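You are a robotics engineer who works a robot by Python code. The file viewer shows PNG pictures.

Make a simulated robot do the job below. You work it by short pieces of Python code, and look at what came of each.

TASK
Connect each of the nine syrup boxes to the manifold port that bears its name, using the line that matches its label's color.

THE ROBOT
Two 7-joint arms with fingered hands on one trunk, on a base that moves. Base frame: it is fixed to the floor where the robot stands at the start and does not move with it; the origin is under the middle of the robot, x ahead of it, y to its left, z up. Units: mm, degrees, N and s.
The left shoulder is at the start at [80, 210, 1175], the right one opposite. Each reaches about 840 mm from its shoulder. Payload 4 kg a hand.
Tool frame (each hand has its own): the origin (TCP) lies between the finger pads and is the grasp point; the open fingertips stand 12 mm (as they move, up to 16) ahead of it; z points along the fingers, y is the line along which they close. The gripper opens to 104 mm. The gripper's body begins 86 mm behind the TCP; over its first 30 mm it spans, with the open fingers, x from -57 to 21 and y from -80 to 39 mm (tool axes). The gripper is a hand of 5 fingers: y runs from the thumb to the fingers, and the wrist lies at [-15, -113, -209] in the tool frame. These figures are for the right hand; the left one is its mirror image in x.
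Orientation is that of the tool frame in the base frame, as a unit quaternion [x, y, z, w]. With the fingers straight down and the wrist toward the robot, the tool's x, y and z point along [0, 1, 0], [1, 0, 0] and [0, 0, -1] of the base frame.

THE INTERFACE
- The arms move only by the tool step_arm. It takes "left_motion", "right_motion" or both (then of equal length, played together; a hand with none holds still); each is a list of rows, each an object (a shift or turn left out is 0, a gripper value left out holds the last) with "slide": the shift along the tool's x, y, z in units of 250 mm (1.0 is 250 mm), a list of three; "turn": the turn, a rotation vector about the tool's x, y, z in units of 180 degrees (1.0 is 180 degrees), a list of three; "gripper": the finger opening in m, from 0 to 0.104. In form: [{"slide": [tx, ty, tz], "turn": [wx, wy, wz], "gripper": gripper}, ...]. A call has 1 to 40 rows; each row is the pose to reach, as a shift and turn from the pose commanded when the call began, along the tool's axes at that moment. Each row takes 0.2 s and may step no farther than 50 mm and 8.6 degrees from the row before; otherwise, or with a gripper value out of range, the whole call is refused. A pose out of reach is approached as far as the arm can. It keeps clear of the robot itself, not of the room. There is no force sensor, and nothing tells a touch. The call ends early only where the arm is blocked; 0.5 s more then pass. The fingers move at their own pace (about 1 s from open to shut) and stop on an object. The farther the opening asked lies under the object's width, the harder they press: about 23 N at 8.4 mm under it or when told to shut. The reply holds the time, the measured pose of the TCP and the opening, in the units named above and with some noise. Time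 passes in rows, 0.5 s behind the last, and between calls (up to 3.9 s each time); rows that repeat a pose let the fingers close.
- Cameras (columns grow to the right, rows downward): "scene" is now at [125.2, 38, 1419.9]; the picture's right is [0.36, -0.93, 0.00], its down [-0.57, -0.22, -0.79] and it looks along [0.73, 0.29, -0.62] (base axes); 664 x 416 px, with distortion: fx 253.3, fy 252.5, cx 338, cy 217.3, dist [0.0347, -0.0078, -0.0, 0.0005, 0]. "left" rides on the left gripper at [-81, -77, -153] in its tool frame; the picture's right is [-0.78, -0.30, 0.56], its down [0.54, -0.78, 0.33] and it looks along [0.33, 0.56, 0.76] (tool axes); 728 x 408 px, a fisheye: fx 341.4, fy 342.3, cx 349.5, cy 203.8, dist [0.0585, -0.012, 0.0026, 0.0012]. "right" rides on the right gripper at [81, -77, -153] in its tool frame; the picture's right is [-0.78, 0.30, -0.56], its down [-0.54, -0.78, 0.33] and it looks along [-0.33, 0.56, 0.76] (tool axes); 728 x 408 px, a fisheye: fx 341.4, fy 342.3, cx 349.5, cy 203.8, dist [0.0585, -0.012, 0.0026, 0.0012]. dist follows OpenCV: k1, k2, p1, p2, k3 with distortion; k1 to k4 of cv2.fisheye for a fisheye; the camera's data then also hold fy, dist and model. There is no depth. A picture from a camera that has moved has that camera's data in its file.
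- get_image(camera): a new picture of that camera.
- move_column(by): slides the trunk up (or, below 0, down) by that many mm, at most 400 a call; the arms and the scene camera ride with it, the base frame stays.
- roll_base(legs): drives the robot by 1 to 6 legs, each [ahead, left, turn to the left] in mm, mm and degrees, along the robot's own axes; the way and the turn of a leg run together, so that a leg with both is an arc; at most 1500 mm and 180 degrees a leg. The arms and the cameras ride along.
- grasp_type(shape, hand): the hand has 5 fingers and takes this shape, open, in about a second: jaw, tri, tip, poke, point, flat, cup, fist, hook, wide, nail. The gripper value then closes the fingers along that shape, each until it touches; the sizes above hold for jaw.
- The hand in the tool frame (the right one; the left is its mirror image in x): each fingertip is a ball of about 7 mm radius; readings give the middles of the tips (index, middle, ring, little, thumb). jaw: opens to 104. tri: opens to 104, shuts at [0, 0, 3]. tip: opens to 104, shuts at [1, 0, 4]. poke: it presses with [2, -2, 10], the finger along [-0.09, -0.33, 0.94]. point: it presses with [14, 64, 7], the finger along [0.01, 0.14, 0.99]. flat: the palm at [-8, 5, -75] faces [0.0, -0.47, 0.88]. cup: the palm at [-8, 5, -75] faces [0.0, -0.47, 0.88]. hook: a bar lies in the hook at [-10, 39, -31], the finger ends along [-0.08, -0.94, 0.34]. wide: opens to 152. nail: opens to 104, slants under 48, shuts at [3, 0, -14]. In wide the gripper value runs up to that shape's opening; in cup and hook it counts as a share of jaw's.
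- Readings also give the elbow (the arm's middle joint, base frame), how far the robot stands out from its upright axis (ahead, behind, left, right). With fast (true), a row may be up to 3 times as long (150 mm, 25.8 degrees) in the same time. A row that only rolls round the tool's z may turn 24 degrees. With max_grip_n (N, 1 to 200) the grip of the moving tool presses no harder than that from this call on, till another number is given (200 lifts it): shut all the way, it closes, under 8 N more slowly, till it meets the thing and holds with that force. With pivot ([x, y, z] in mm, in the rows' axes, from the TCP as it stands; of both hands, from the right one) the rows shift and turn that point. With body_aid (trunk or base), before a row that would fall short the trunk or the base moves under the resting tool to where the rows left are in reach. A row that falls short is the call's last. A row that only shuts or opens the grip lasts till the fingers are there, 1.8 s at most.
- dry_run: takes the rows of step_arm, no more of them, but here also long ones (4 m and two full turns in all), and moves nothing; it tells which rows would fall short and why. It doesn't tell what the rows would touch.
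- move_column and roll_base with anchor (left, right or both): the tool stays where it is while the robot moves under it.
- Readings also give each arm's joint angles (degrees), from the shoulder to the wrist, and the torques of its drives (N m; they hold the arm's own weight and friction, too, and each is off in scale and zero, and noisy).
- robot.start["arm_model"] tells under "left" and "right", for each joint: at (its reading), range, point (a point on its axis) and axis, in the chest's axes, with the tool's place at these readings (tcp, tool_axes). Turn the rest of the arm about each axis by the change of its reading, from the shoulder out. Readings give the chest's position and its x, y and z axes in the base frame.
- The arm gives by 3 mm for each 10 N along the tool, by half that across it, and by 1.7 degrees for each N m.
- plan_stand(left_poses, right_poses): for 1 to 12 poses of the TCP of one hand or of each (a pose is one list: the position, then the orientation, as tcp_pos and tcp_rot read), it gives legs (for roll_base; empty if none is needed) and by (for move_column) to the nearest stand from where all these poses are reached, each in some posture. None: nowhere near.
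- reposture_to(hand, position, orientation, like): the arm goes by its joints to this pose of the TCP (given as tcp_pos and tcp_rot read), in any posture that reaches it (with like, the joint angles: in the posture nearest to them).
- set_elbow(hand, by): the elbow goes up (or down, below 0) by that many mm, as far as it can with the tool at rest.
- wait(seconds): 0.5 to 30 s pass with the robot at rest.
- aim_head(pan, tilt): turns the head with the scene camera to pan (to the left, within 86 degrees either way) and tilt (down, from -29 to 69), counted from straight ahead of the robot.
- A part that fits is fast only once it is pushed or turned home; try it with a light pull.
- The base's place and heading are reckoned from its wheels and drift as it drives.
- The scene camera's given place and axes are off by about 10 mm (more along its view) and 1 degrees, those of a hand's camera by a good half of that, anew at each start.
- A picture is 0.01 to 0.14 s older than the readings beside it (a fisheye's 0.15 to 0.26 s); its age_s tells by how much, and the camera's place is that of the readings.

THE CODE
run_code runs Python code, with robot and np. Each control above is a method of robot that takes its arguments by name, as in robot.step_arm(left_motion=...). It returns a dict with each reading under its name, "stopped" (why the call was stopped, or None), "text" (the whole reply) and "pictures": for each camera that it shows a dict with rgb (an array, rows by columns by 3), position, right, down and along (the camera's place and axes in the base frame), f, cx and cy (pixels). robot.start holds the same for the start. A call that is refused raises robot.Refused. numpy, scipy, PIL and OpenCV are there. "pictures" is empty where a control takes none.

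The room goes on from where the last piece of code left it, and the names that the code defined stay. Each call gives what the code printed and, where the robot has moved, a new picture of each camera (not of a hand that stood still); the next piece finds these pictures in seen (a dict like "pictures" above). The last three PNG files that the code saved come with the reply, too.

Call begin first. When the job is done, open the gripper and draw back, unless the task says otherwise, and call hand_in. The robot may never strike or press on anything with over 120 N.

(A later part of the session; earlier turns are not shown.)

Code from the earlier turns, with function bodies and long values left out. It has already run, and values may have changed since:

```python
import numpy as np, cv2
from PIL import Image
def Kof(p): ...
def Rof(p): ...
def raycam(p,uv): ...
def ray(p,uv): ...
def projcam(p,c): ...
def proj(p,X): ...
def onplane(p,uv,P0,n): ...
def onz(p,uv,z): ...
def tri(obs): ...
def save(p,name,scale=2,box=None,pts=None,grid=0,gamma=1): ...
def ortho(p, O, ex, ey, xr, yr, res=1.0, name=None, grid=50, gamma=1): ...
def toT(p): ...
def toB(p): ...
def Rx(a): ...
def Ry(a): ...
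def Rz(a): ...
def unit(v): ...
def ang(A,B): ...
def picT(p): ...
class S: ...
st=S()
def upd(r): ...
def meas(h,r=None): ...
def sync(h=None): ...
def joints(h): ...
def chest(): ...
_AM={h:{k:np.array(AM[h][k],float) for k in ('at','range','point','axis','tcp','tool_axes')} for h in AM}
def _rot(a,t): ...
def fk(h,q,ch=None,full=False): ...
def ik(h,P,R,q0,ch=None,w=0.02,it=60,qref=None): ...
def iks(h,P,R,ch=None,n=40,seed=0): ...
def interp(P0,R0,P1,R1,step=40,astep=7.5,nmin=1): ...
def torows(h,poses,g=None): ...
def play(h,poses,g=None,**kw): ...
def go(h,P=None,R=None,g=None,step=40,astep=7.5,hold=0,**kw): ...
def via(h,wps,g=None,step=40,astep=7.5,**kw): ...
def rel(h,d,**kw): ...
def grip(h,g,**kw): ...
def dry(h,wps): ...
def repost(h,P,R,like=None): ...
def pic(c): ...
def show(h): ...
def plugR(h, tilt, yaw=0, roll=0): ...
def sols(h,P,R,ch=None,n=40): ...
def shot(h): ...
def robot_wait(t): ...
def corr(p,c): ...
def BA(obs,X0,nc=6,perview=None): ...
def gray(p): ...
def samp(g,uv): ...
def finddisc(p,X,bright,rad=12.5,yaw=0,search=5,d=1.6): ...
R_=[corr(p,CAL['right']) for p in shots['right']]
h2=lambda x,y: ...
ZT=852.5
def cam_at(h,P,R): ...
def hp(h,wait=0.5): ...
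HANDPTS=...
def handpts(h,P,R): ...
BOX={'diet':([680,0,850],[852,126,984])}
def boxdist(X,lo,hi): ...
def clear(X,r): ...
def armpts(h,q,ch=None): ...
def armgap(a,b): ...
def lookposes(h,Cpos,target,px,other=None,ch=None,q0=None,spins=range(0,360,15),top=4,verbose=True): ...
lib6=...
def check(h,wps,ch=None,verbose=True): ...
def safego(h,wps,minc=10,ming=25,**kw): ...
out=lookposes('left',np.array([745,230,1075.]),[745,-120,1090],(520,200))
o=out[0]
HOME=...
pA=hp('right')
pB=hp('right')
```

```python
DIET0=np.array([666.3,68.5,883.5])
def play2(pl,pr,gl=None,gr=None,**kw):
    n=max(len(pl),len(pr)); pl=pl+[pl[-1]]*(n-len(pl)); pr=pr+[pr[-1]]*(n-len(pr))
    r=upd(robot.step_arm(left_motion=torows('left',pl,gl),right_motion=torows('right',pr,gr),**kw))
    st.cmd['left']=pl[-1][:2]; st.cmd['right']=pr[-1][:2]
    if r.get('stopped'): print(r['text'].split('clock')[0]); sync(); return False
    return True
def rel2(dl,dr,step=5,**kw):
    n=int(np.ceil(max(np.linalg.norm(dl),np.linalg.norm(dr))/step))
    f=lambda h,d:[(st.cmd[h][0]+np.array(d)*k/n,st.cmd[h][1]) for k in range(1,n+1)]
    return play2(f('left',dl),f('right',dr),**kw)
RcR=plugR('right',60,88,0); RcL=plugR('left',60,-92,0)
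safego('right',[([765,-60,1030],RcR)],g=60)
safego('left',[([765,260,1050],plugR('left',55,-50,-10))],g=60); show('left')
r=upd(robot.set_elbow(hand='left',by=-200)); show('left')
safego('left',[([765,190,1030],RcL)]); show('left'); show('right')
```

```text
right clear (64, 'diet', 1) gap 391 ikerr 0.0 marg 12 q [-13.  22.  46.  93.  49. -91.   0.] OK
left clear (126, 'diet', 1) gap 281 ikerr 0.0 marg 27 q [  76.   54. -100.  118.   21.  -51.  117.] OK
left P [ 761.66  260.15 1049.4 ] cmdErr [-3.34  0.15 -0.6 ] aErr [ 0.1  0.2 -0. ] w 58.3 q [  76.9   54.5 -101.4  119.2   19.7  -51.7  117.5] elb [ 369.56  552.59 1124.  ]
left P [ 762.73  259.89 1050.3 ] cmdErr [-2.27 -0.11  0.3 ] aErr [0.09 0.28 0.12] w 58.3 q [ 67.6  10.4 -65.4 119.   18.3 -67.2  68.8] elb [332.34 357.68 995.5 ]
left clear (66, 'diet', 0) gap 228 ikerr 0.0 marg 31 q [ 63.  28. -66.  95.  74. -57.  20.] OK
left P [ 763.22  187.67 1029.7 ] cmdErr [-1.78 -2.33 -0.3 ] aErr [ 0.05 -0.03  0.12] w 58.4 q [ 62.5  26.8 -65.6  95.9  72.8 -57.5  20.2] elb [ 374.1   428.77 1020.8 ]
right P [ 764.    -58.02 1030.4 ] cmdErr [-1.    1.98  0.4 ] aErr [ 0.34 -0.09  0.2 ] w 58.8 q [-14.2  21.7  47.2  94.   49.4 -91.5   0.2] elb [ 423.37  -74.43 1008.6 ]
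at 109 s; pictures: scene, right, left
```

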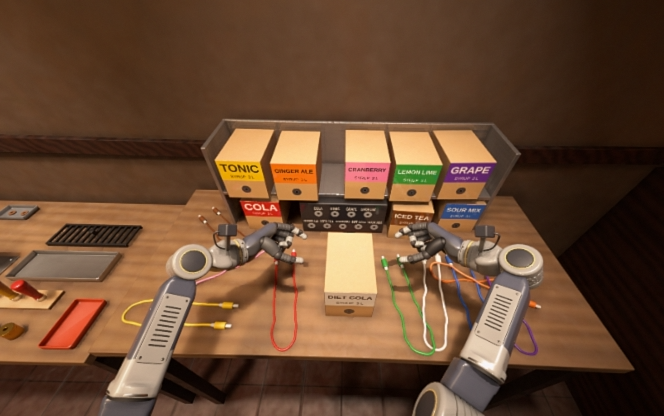

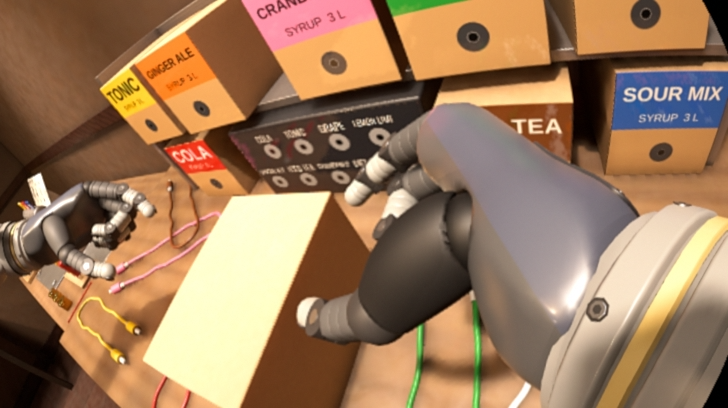

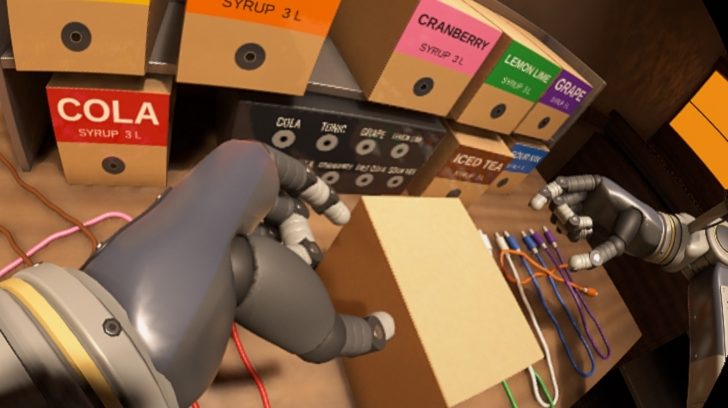

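```python
def tq(h): return np.array(st.r[h+'_joint torques'])
def force(h,t0):
    P,R,pts,ax=fk(h,joints(h),None,True); J=np.cross(ax,(P-pts)/1000)
    w=np.array([1,1,1,1,3,3,3.])
    return np.linalg.lstsq(J*w[:,None],(tq(h)-t0)*w,rcond=None)[0]
play2(interp(*st.cmd['left'],np.array([775,150,915.]),RcL,20),interp(*st.cmd['right'],np.array([775,-20,915.]),RcR,20))
rel2([0,-6,0],[0,6,0],3)
show('left');show('right'); T0={h:tq(h) for h in ('left','right')}
for k in range(4):
    rel2([0,-3,0],[0,3,0],3)
    print(k,[ (meas(h)[0],force(h,T0[h]),st.r[h+'_fingertips'][0],st.r[h+'_fingertips'][4]) for h in ('left','right')])
```

```text
left P [773.53 143.05 913.7 ] cmdErr [-1.47 -0.95 -1.3 ] aErr [ 0.16 -0.02  0.01] w 58.4 q [ 54.9  19.2 -66.8  78.3  77.2 -44.3   0.9] elb [ 368.52  392.14 1007.8 ]
right P [775.67 -12.99 917.7 ] cmdErr [0.67 1.01 2.7 ] aErr [ 0.34 -0.09  0.2 ] w 58.8 q [-22.   13.9  46.   78.5  56.  -71.2 -12.8] elb [378.38 -74.27 999.2 ]
0 [(array([774.57, 141.75, 912.3 ]), array([ 0.47, -0.32, -0.4 ]), [-0.2, 36.6, 3.7], [-0.1, -37.2, 3.2]), (array([776.13,  -9.13, 916.7 ]), array([-0.06,  0.31,  0.03]), [0.1, 37.3, 3.9], [-0.5, -37.6, 3.4])]
1 [(array([774.75, 137.89, 912.6 ]), array([ 0.98, -3.9 , -0.22]), [-0.2, 36.6, 3.7], [0.8, -36.8, 2.7]), (array([775.24,  -8.62, 917.8 ]), array([ 0.2 ,  3.89, -0.91]), [0.1, 37.3, 3.9], [-0.6, -38.1, 1.9])]
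2 [(array([775.06, 137.89, 913.1 ]), array([ 0.12, -6.84, -1.59]), [-0.2, 36.6, 3.7], [0.8, -36.8, 2.7]), (array([775.05,  -7.92, 916.8 ]), array([ 0.57,  8.61, -2.59]), [0.0, 37.0, 4.3], [-0.6, -38.1, 1.9])]
3 [(array([775.29, 138.87, 915.3 ]), array([  0.34, -12.3 ,  -0.5 ]), [-0.1, 36.0, 3.9], [1.9, -37.9, 3.2]), (array([777.84,  -8.44, 916.2 ]), array([-1.8 , 13.01,  0.04]), [-1.2, 28.4, 2.9], [-2.2, -24.1, 2.5])]
at 114 s; pictures: scene, right, left
```

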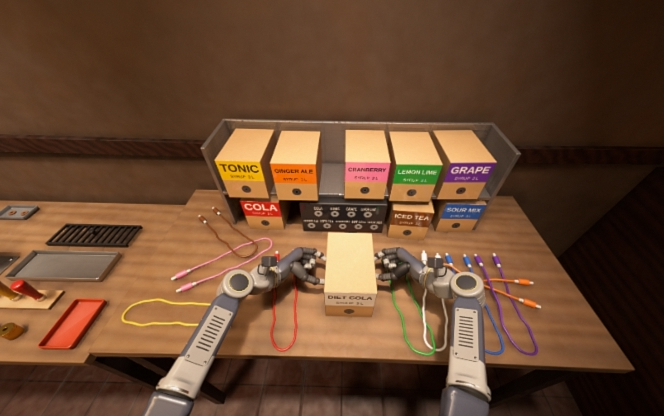

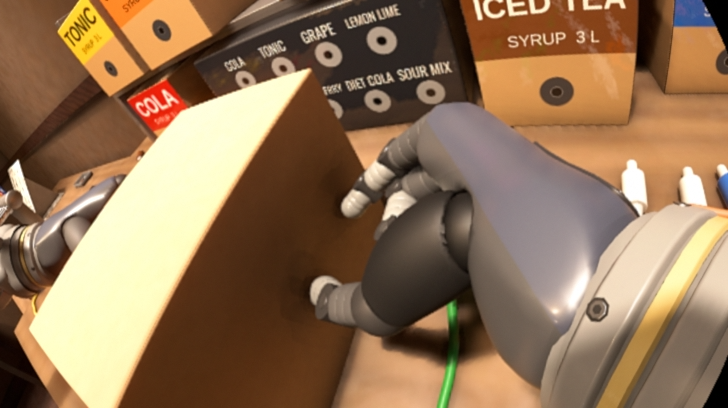

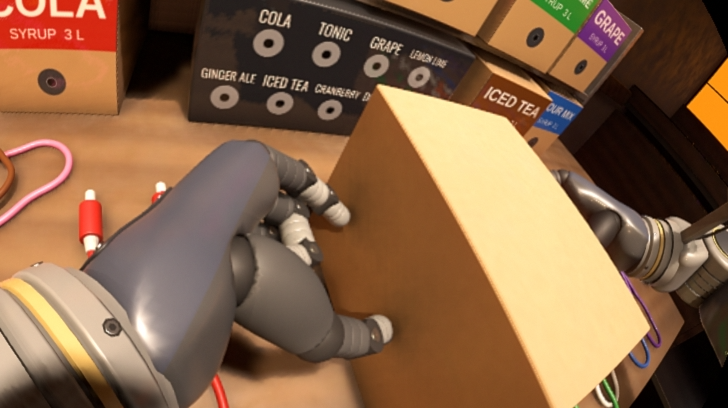

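```python
rel2([0,-1.5,0],[0,1.5,0],3)
for k in range(3):
    rel2([-5,.2,0],[-5,.2,0],2.5)
    print(k,[ (meas(h)[0],force(h,T0[h]),st.r[h+'_fingertips'][0],st.r[h+'_fingertips'][4]) for h in ('left','right')])
p=hp('right'); save(p,'a.png',2,pts=proj(p,[[851.7,124.1,983.6],[846.1,1.2,983.6],[664,7,983.6]]))
```

```text
0 [(array([770.86, 137.3 , 915.9 ]), array([  1.55, -14.24,  -2.65]), [-0.2, 30.5, 3.3], [2.8, -32.7, 2.4]), (array([770.41,  -6.99, 917.3 ]), array([ 0.04, 14.95, -2.93]), [-1.0, 34.6, 3.6], [-3.3, -33.0, 2.2])]
1 [(array([767.47, 137.91, 916.5 ]), array([  0.54, -14.04,  -2.03]), [1.0, 32.8, 4.4], [2.8, -32.7, 2.4]), (array([766.49,  -7.36, 917.7 ]), array([-3.03, 14.09, -0.69]), [-2.0, 36.3, 4.4], [-3.9, -31.1, 2.8])]
2 [(array([762.82, 137.58, 916.5 ]), array([ -2.42, -13.1 ,  -2.85]), [1.0, 36.6, 4.0], [3.0, -33.8, 1.4]), (array([762.51,  -6.02, 917.3 ]), array([-5.9 , 11.72,  0.1 ]), [-2.6, 39.6, 3.9], [-4.7, -30.8, 2.9])]
at 119 s; pictures: scene, right, left, a.png
```

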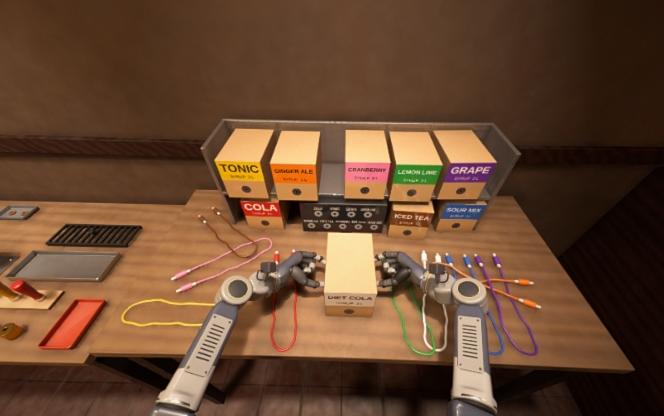

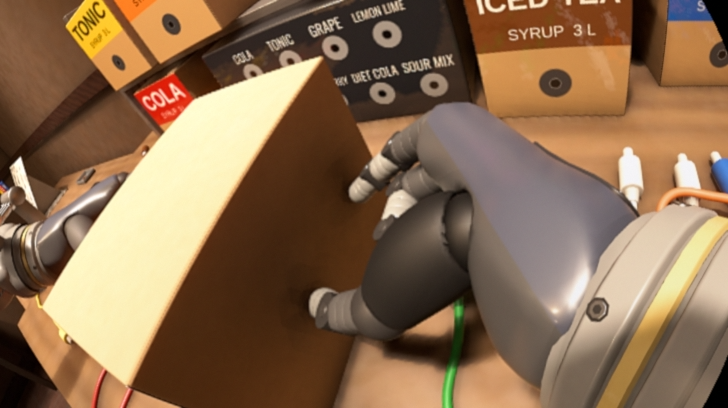

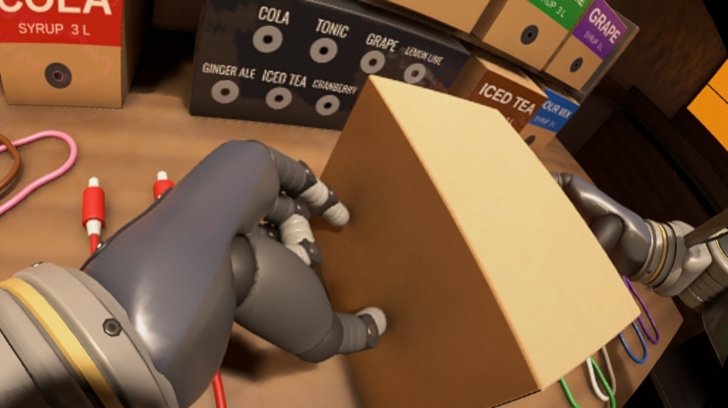

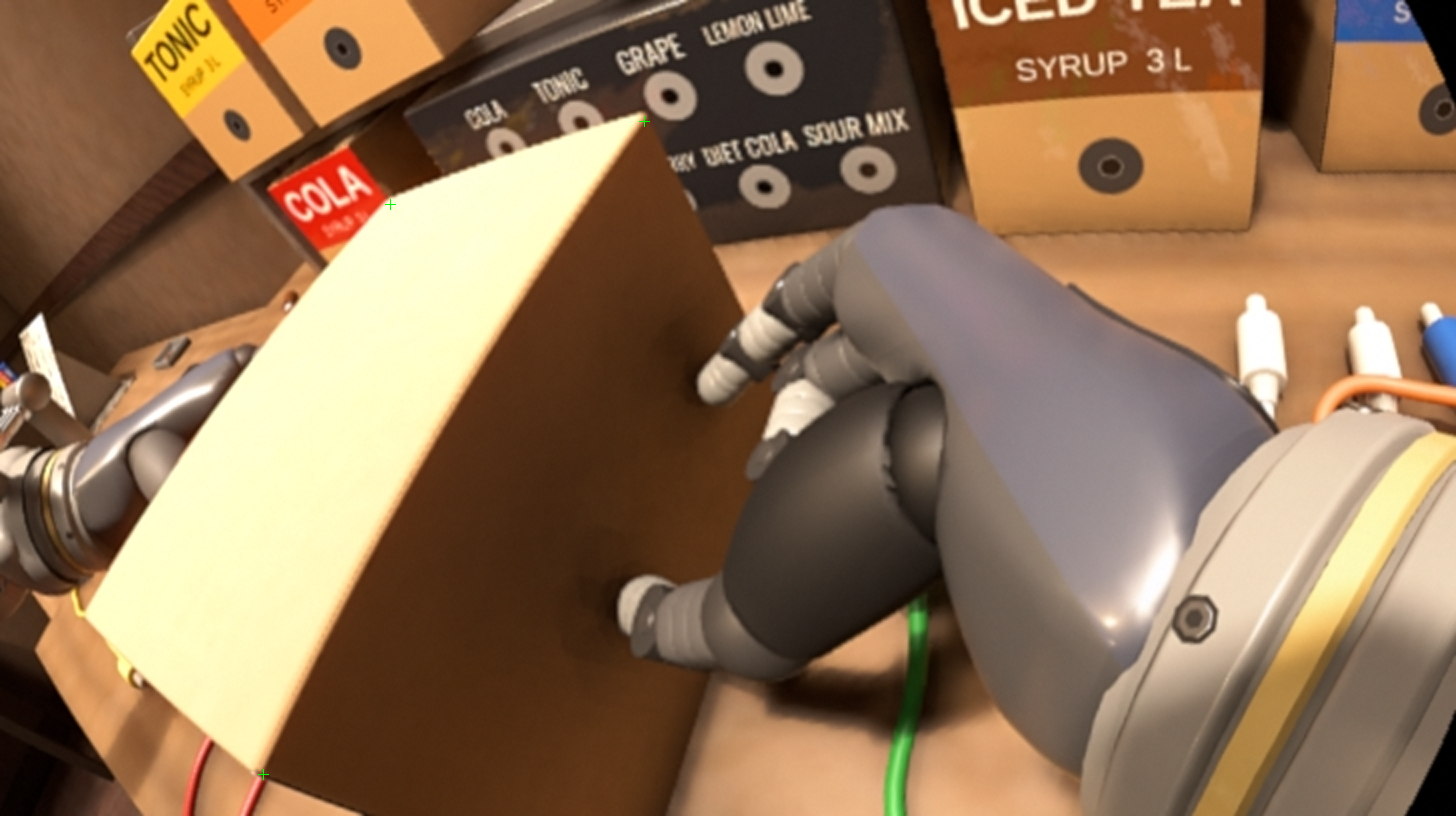

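```python
def rep2(k): print(k,[ (meas(h)[0],force(h,T0[h]),st.r[h+'_fingertips'][0],st.r[h+'_fingertips'][4]) for h in ('left','right')])
rel2([0,-5,0],[0,5,0],2.5); rep2('c')
for k in range(4):
    rel2([-5,.2,0],[-5,.2,0],2.5); rep2(k)
    if max(np.linalg.norm(force(h,T0[h])) for h in ('left','right'))>38: break
p=hp('right'); save(p,'a.png',2,pts=proj(p,[[851.7,124.1,983.6],[846.1,1.2,983.6],[664,7,983.6]]))
```

```text
c [(array([763.08, 138.33, 915.1 ]), array([ -1.  , -20.76,  -3.  ]), [1.7, 36.3, 4.6], [3.8, -34.8, 2.7]), (array([761.81,  -6.21, 917.2 ]), array([-3.34, 18.6 , -1.39]), [-1.9, 40.3, 3.0], [-5.5, -32.2, 2.4])]
0 [(array([761.37, 136.69, 916.7 ]), array([ -2.68, -21.3 ,  -4.  ]), [2.4, 38.7, 4.6], [4.5, -31.7, 1.7]), (array([759.57,  -5.03, 918.9 ]), array([-7.23, 18.38, -0.68]), [-2.7, 42.4, 3.3], [-5.6, -29.0, 2.0])]
1 [(array([756.37, 137.21, 916.  ]), array([ -5.69, -19.18,  -2.24]), [2.5, 41.9, 4.6], [5.1, -28.7, 2.7]), (array([754.1 ,  -4.99, 917.7 ]), array([-8.2 , 17.25, -1.57]), [-1.6, 42.6, 2.8], [-5.9, -28.7, 1.7])]
2 [(array([751.75, 136.98, 915.  ]), array([ -6.36, -19.19,  -2.17]), [1.8, 42.5, 3.8], [4.8, -27.8, 1.4]), (array([749.82,  -6.08, 916.3 ]), array([-8.57, 16.89, -1.07]), [-1.6, 42.6, 2.8], [-5.9, -28.7, 1.7])]
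3 [(array([746.16, 136.96, 915.2 ]), array([ -5.62, -20.92,  -2.15]), [1.8, 42.5, 3.8], [5.7, -27.7, 1.7]), (array([744.26,  -5.37, 915.2 ]), array([-9.31, 16.51, -0.37]), [-1.6, 42.6, 2.8], [-5.9, -28.7, 1.7])]
at 124 s; pictures: scene, right, left, a.png
```

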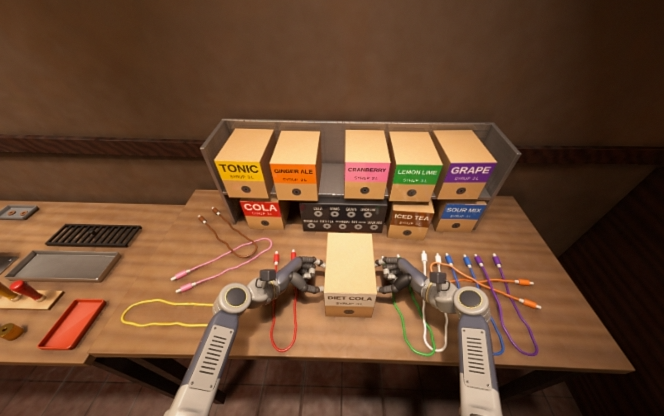

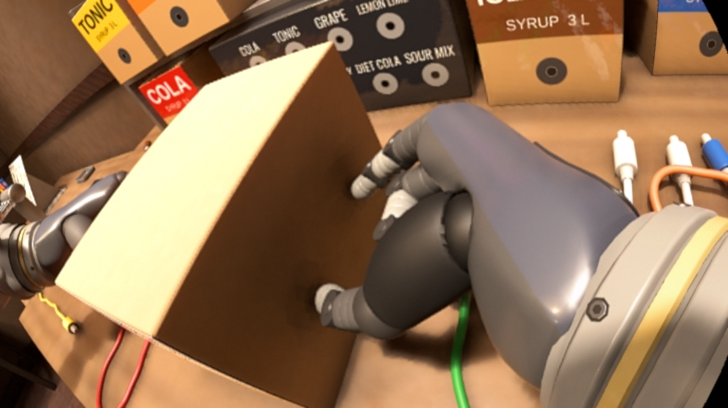

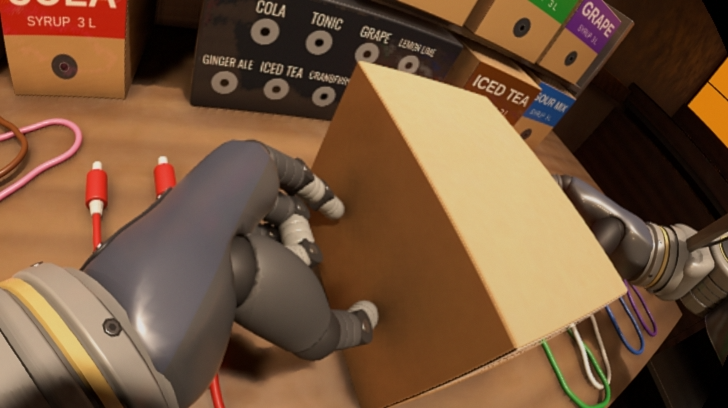

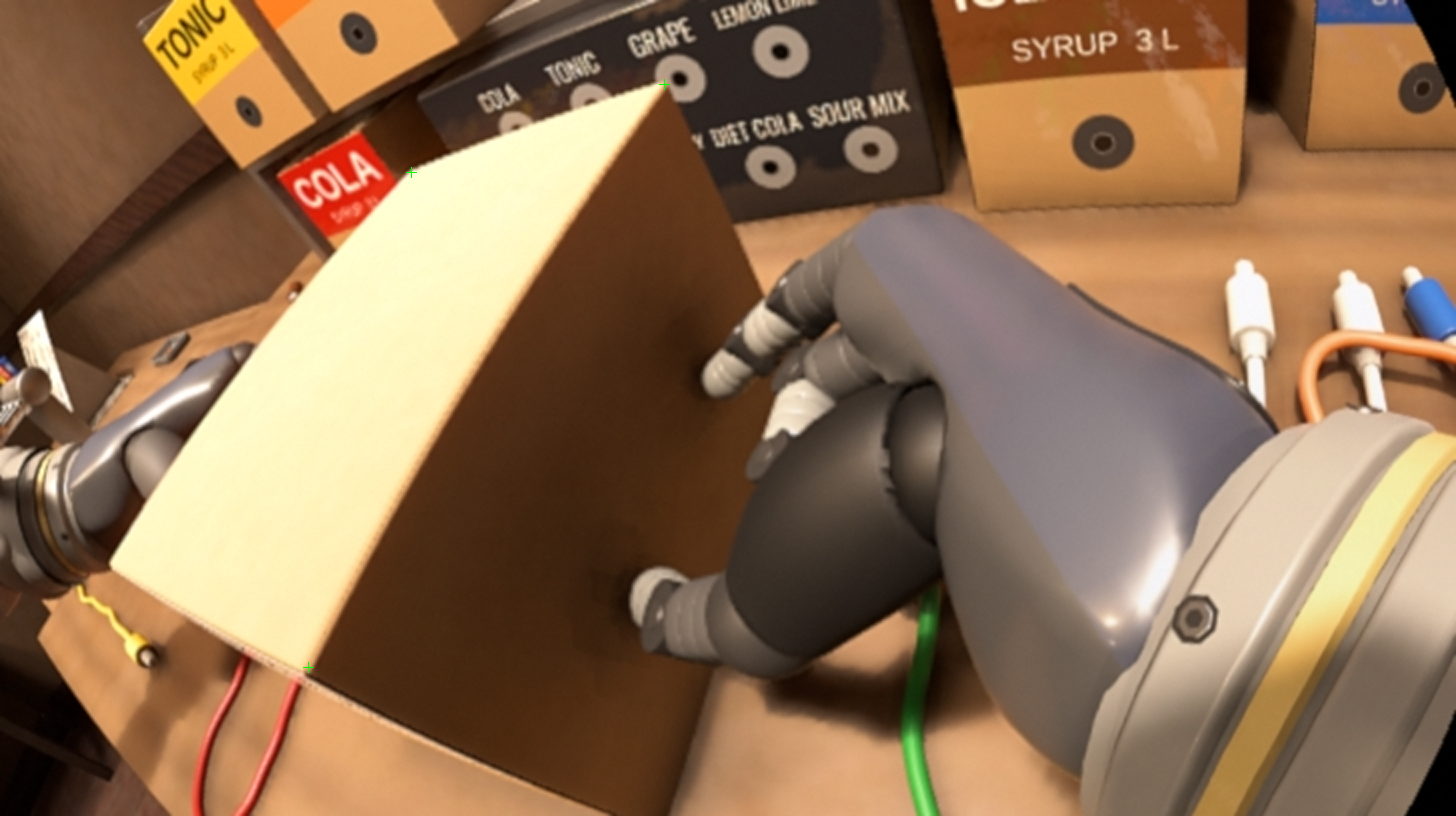

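```python
rel2([0,25,0],[0,-25,0],8)
safego('left',[([760,200,1030],None)],minc=0)
go('right',[828,-22,915],g=4,hold=6,step=20)
go('right',[828,-15,915]); T0['right']=tq('right')
for k in range(10):
    rel('right',[0,2.5,0]); F=force('right',T0['right']); print(k,meas('right')[0],F,st.r['right_fingertips'][0],st.r['right_fingertips'][4])
    if np.linalg.norm(F)>26: break
p=hp('right'); save(p,'a.png',2,pts=proj(p,[[851.7,124.1,983.6],[846.1,1.2,983.6],[664,7,983.6]]))
go('right',[828,-30,915],step=8)
```

```text
left clear (21, 'diet', 0) gap 156 ikerr 0.0 marg 40 q [ 63.  26. -63.  95.  74. -60.  18.] OK
0 [829.21 -12.86 916.4 ] [0.04 3.28 0.11] [1.2, 7.9, 3.5] [0.5, -10.6, 3.6]
1 [828.83 -12.41 916.7 ] [-0.61  5.6  -1.09] [1.4, 9.2, 3.3] [0.5, -10.6, 3.6]
2 [828.83 -12.41 916.7 ] [-0.29  8.35 -0.95] [1.4, 9.2, 3.3] [0.5, -10.6, 3.6]
3 [828.86 -12.32 916.7 ] [-0.39  9.75 -0.71] [1.4, 9.2, 3.3] [0.5, -10.6, 3.6]
4 [830.2   -8.97 917.3 ] [ 0.34 10.87 -2.44] [1.4, 9.2, 3.3] [0.5, -10.6, 3.6]
!! deviation right 9.4 0.8 at [828.21  -8.93 917.8 ]

5 [828.21  -8.93 917.8 ] [-0.25 11.57 -2.61] [1.1, 10.7, 5.1] [-0.1, -9.2, 3.2]
6 [829.68  -3.62 915.9 ] [-1.35 10.53 -2.18] [1.1, 9.9, 3.8] [-1.7, -7.9, 2.4]
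7 [829.27  -1.69 917.7 ] [-2.18 11.26 -0.65] [1.1, 9.9, 3.8] [-0.2, -7.9, 1.5]
8 [829.88   1.69 915.2 ] [-4.04 10.35 -0.64] [0.4, 7.3, 4.1] [0.0, -4.2, 0.9]
9 [829.07   2.7  916.9 ] [-2.88  9.82 -0.7 ] [0.3, 9.4, 3.8] [-1.5, -5.2, 2.3]
at 138 s; pictures: scene, right, left, a.png
```

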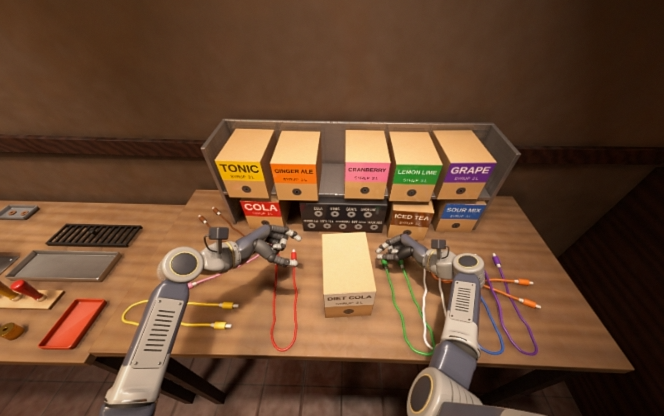

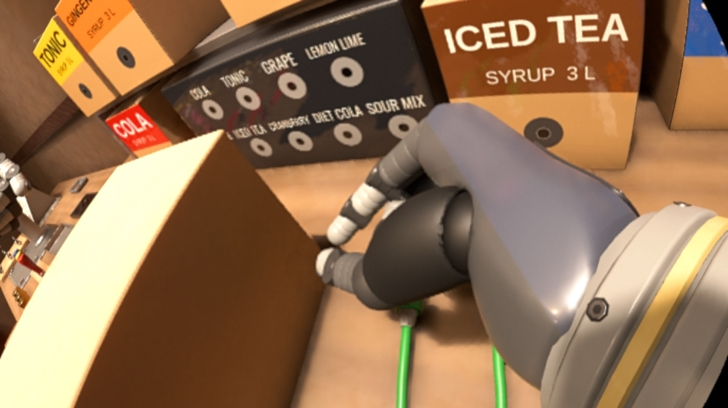

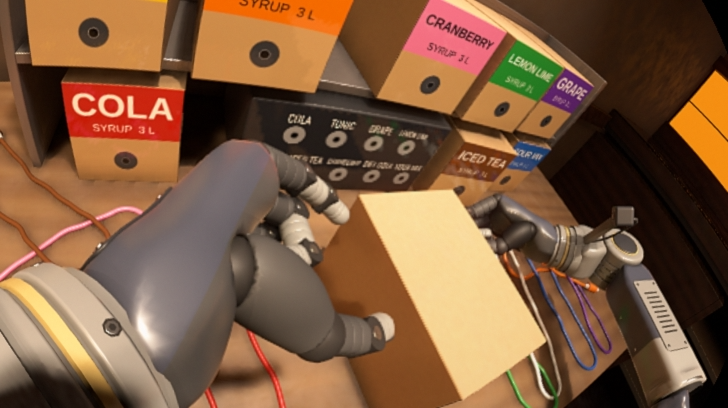

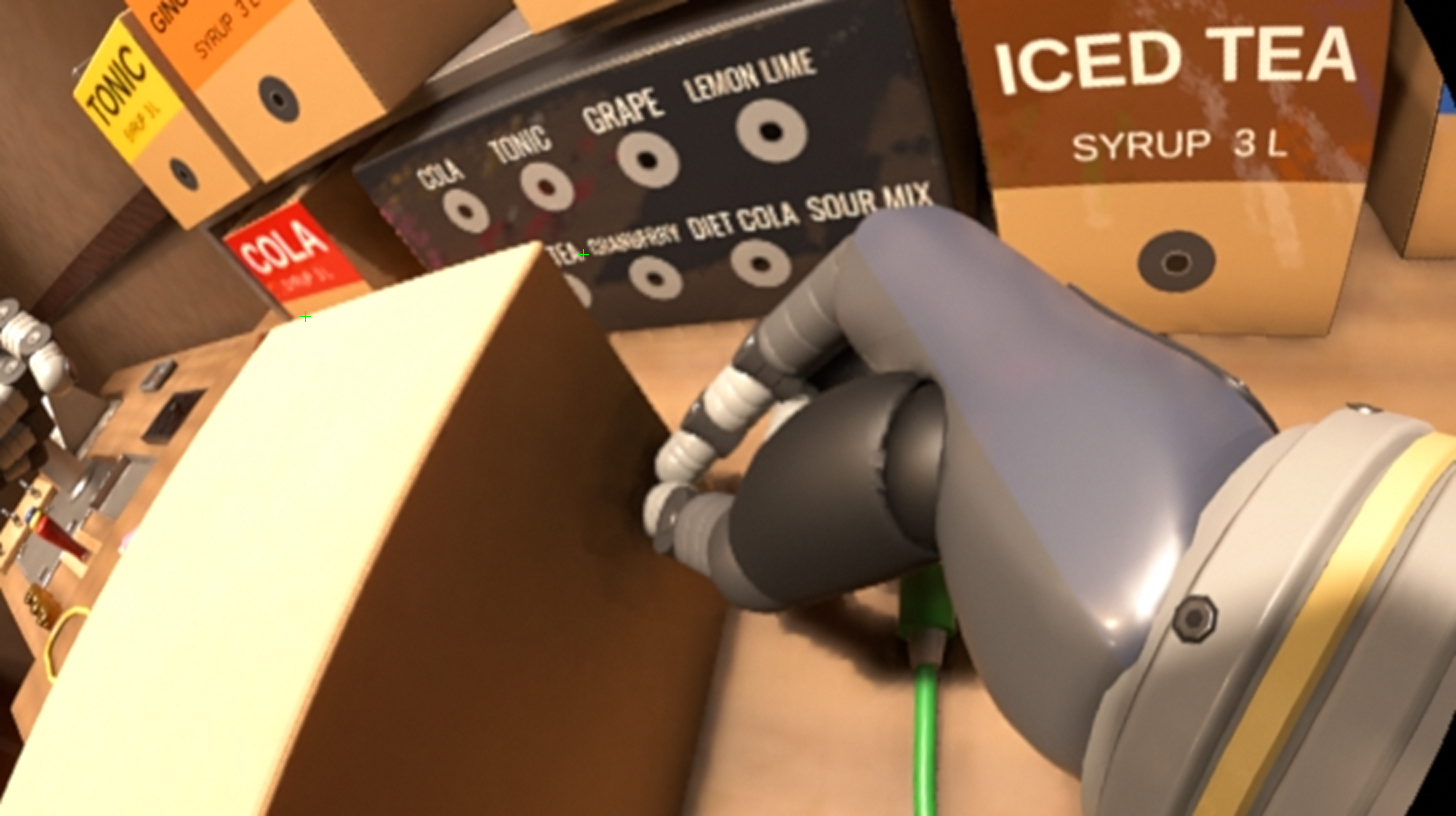

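```python
go('right',[800,-50,960],g=60,step=20)
safego('right',[([790,-55,1010],plugR('right',60,110,0))])
safego('left',[([790,200,1010],plugR('left',60,-110,0))])
pr_=hp('right'); pl_=hp('left')
for p,n in ((pr_,'a.png'),(pl_,'b.png')):
    ortho(p,[0,0,983.6],[0,1,0],[1,0,0],(220,-80),(920,620),0.4,n,20)
```

```text
right clear (37, 'diet', 0) gap 226 ikerr 0.0 marg 11 q [  -1.   39.   39.   65.   44. -104.  -18.] OK
left clear (58, 'diet', 0) gap 213 ikerr 0.1 marg 48 q [ 47.  42. -57.  69.  97. -67.  -4.] OK
at 142 s; pictures: scene, right, left, a.png, b.png
```

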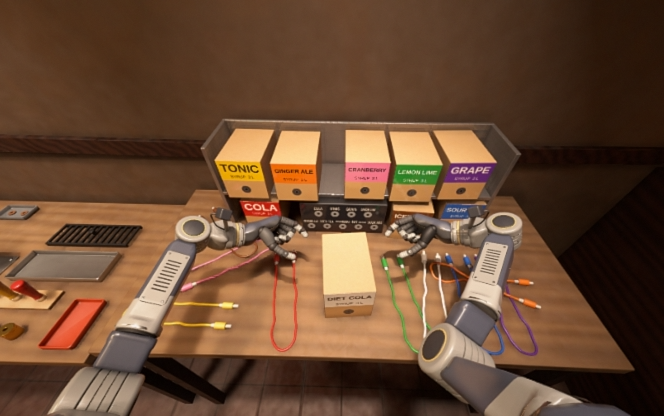

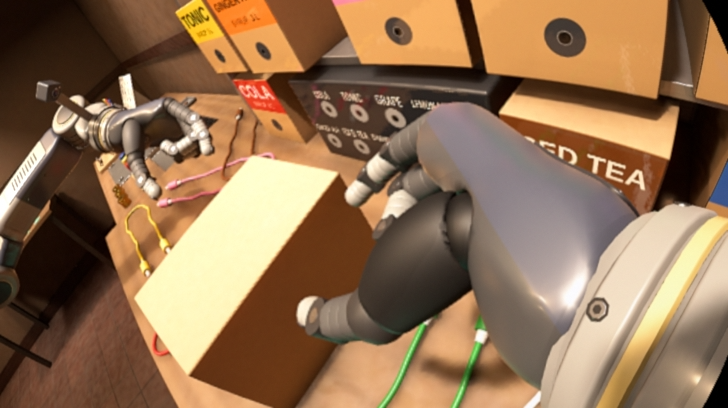

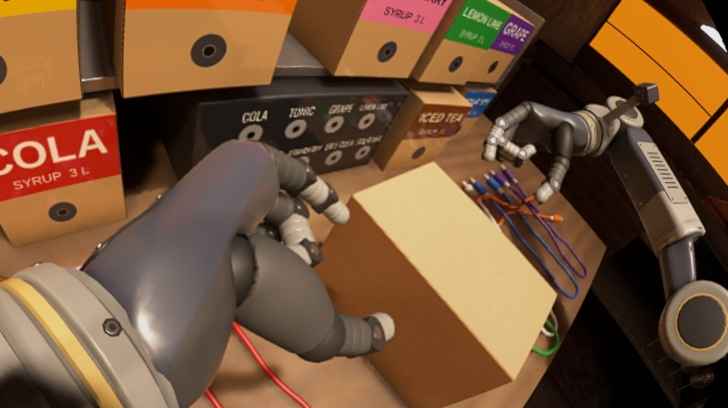

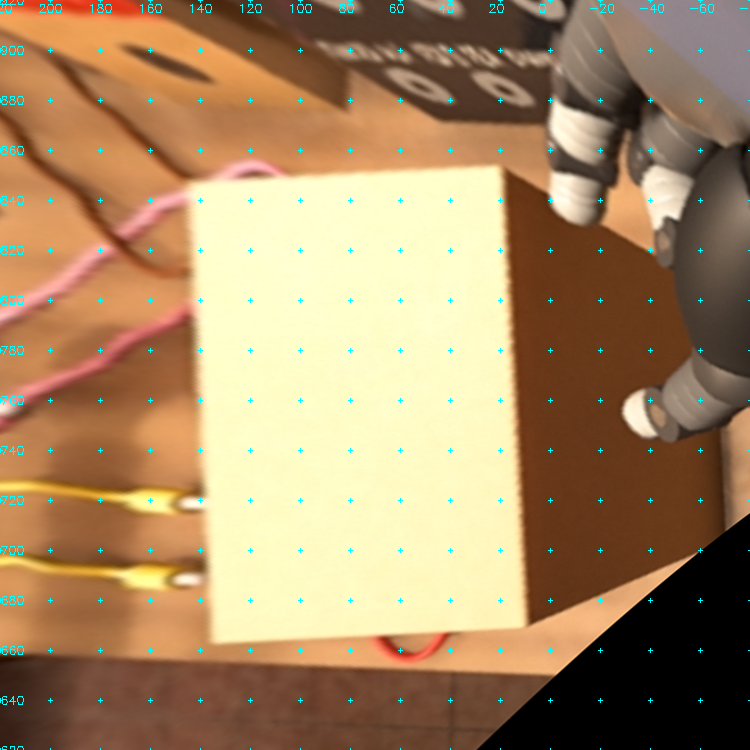

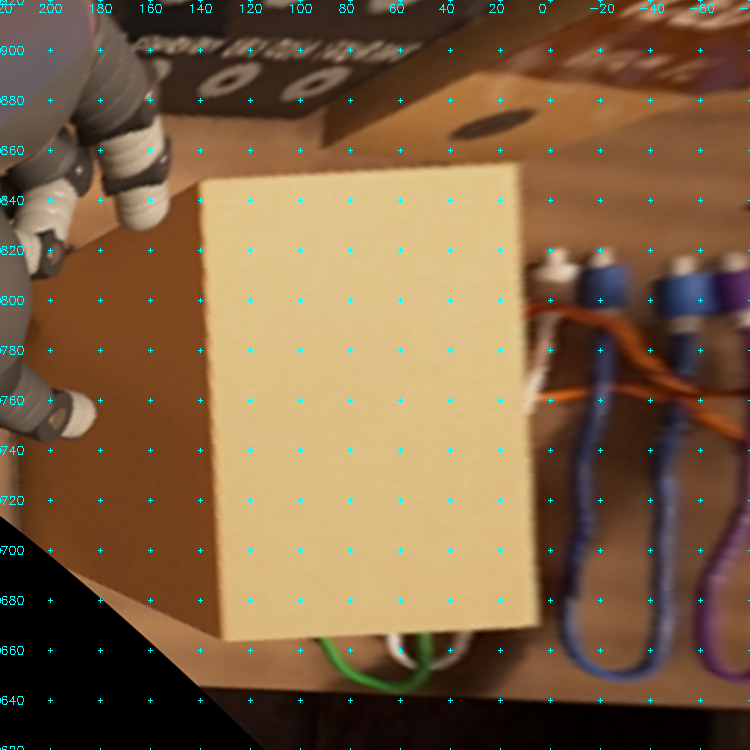

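```python
BOX['diet']=([663,7,850],[854,142,984])
okr=check('right',[([833,-20,915],None),([833,13,915],None),([728,8,915],None)])
okl=check('left',[([827,175,915],None),([827,141,915],None),([730,136,915],None)])
go('right',[833,-22,915],step=25); go('left',[827,176,915],step=25)
rel2([0,-35,0],[0,35,0],6)
T0={h:tq(h) for h in ('left','right')}; rep2('in')
for k in range(4):
    rel2([-6,-.3,0],[-7,-.3,0],3); rep2(k)
    if max(np.linalg.norm(force(h,T0[h])) for h in ('left','right'))>25: break
```

```text
right clear (-9, 'diet', 2) gap 172 ikerr 0.0 marg 14 q [-15.  20.  42.  71.  53. -92. -24.] OK
left clear (-11, 'diet', 2) gap 179 ikerr 0.0 marg 41 q [ 50.  24. -63.  73.  88. -60. -12.] OK
in [(array([827.44, 141.15, 912.9 ]), array([0., 0., 0.]), [-0.9, 36.8, 3.4], [0.9, -38.1, 3.0]), (array([833.21,  14.08, 915.5 ]), array([0., 0., 0.]), [0.4, 36.1, 4.3], [-0.2, -38.7, 3.5])]
0 [(array([821.34, 141.52, 911.5 ]), array([ 0.25, -0.68,  0.02]), [-0.9, 36.8, 3.4], [0.9, -38.1, 3.0]), (array([826.19,  14.85, 914.  ]), array([-0.19, -0.6 , -0.08]), [0.4, 36.1, 4.3], [-0.2, -38.7, 3.5])]
1 [(array([816.91, 140.58, 914.2 ]), array([-2.86, -1.19,  0.13]), [0.0, 40.4, 4.0], [0.9, -38.1, 3.0]), (array([822.01,  12.78, 915.6 ]), array([-4.78,  0.56, -0.  ]), [0.2, 41.1, 3.6], [-0.2, -38.7, 3.5])]
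2 [(array([811.15, 137.88, 914.6 ]), array([-5.87, -0.17,  0.56]), [1.0, 38.5, 4.2], [0.9, -38.1, 3.0]), (array([814.83,  11.5 , 916.5 ]), array([-8.01, -0.92,  0.99]), [0.7, 38.7, 4.5], [-0.2, -38.7, 3.5])]
3 [(array([806.6 , 140.04, 913.4 ]), array([-5.07,  0.56,  0.16]), [0.3, 36.1, 4.2], [0.9, -38.1, 3.0]), (array([807.88,  12.79, 916.4 ]), array([-8.34, -0.45,  0.24]), [-0.4, 35.4, 4.8], [-0.2, -38.7, 3.5])]
at 151 s; pictures: scene, right, left
```

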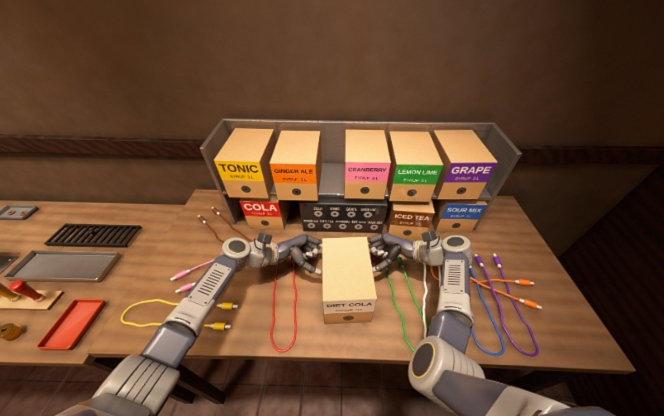

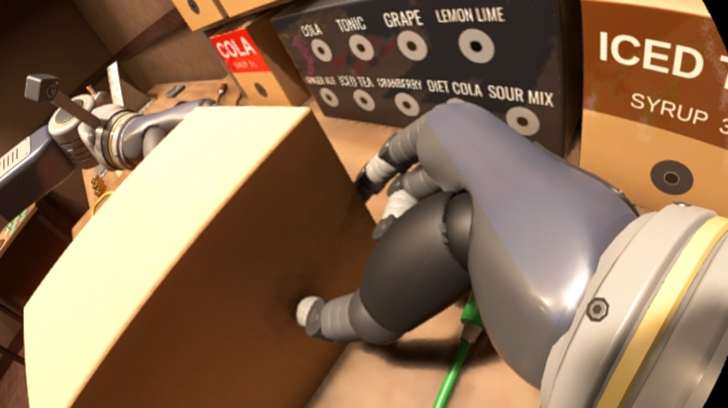

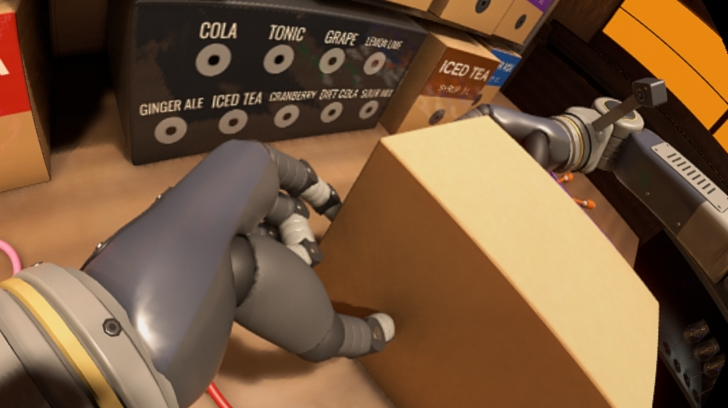

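```python
for k in range(3):
    rel2([-28,-.5,0],[-28,-.5,0],4); rep2(k)
    if max(np.linalg.norm(force(h,T0[h])) for h in ('left','right'))>25: break
rel2([15,0,0],[15,0,0],8); rel2([0,45,10],[0,-45,10],12)
rel2([0,10,90],[0,-10,90],25)
pr_=hp('right'); pl_=hp('left')
ims=[ortho(p,[0,0,983.6],[0,1,0],[1,0,0],(220,-80),(820,520),0.5,None,20) for p in (pr_,pl_)]
Image.fromarray(np.hstack(ims)).save('a.png')
```

```text
0 [(array([776.78, 139.53, 914.7 ]), array([-5.92, -1.77, -1.13]), [0.0, 37.7, 3.9], [0.9, -38.1, 3.0]), (array([780.23,  11.86, 916.6 ]), array([-7.94,  0.25, -1.22]), [-0.4, 35.4, 4.8], [-0.2, -38.7, 3.5])]
1 [(array([750.15, 139.73, 914.6 ]), array([-5.74, -4.58, -2.07]), [-0.2, 36.0, 3.0], [0.9, -38.1, 3.0]), (array([751.55,  12.54, 916.3 ]), array([-8.55, -0.48, -2.14]), [-0.4, 35.4, 4.8], [-0.2, -38.7, 3.5])]
2 [(array([721.88, 138.8 , 915.1 ]), array([-5.04, -6.44, -2.43]), [-0.3, 34.9, 3.7], [0.9, -38.1, 3.0]), (array([723.28,  10.98, 917.4 ]), array([-8.72, -1.71, -1.24]), [-0.2, 34.7, 4.6], [-0.2, -38.7, 3.5])]
at 162 s; pictures: scene, right, left, a.png
```

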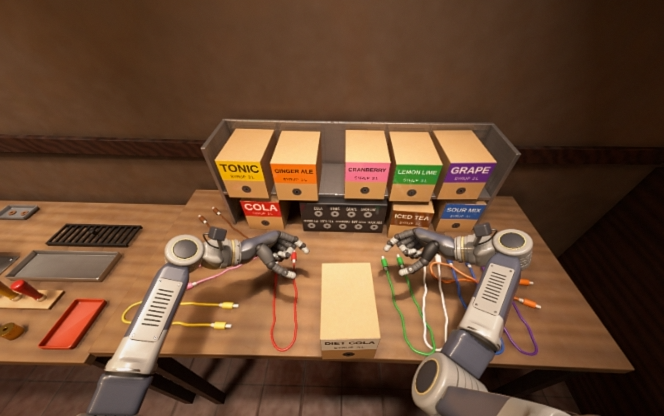

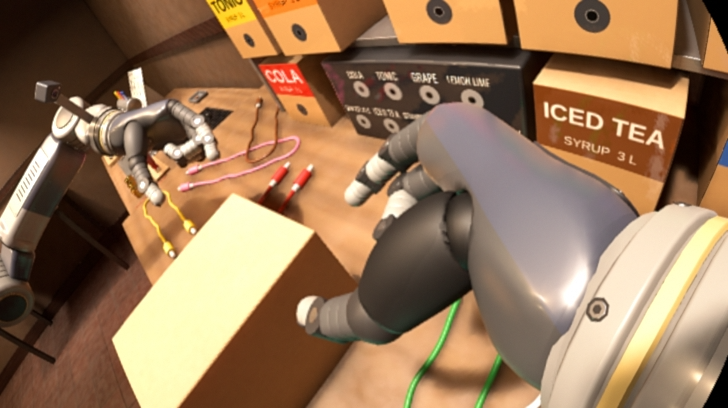

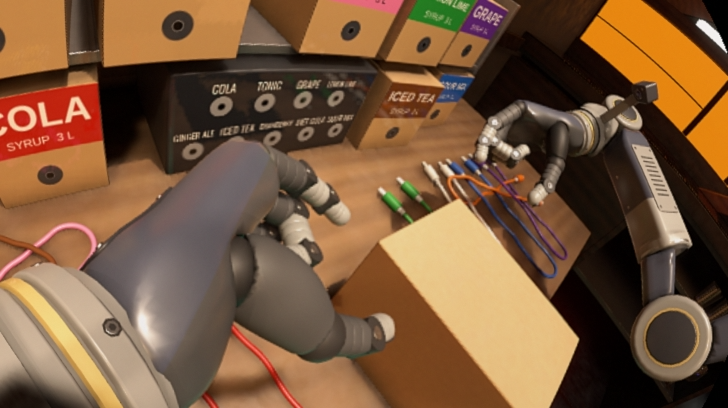

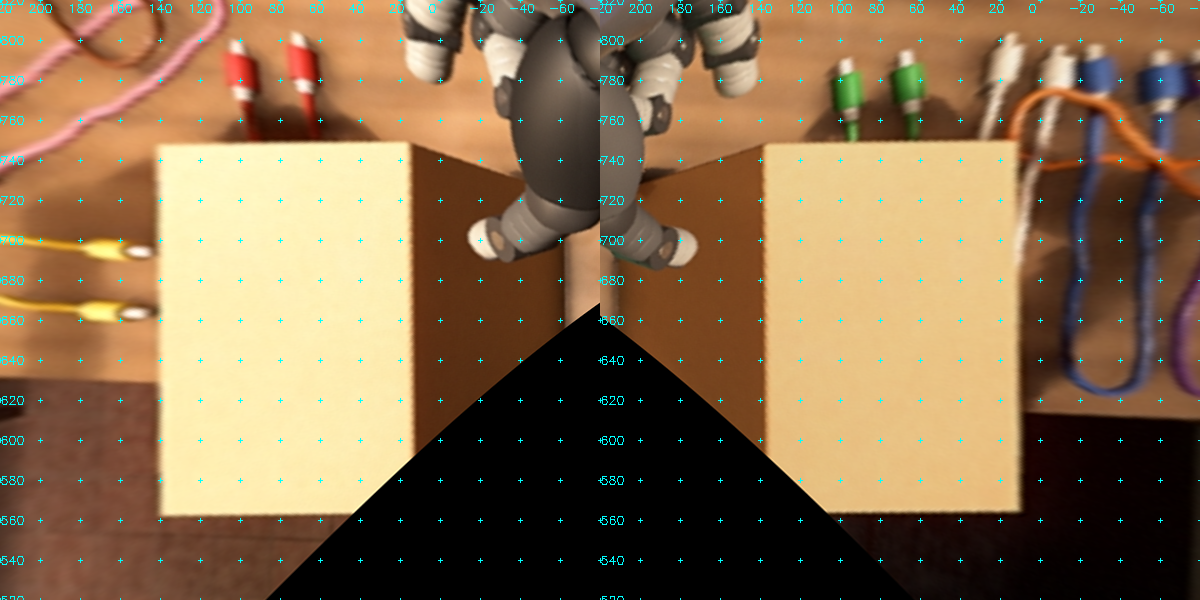

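```python
BOX['diet']=([564,11,850],[750,140,984])
safego('right',[([700,-150,1030],plugR('right',45,40,10)),([640,-250,1000],plugR('right',35,0,10))],g=34)
pr_=hp('right')
safego('left',[([700,300,1030],plugR('left',45,-40,-10)),([680,470,1000],plugR('left',35,0,-10))],g=34)
pl_=hp('left')
ortho(pr_,[0,0,ZT+5],[0,1,0],[1,0,0],(20,-580),(1000,520),0.5,'a.png',50)
ortho(pl_,[0,0,ZT+5],[0,1,0],[1,0,0],(780,180),(1100,560),0.55,'b.png',50,gamma=.8)
ortho(R_[3],[0,0,ZT+5],[0,1,0],[1,0,0],(-150,-550),(900,550),0.4,'c.png',50)
```

```text
right clear (54, 'diet', 0) gap 208 ikerr 0.0 marg 9 q [-28.  -8.  41. 130. -17. -88.  88.] OK
left clear (52, 'diet', 0) gap 220 ikerr 0.2 marg 6 q [ 94.  11. -80. 122. -11. -89.  90.] OK
at 171 s; pictures: scene, right, left, a.png, b.png, c.png
```

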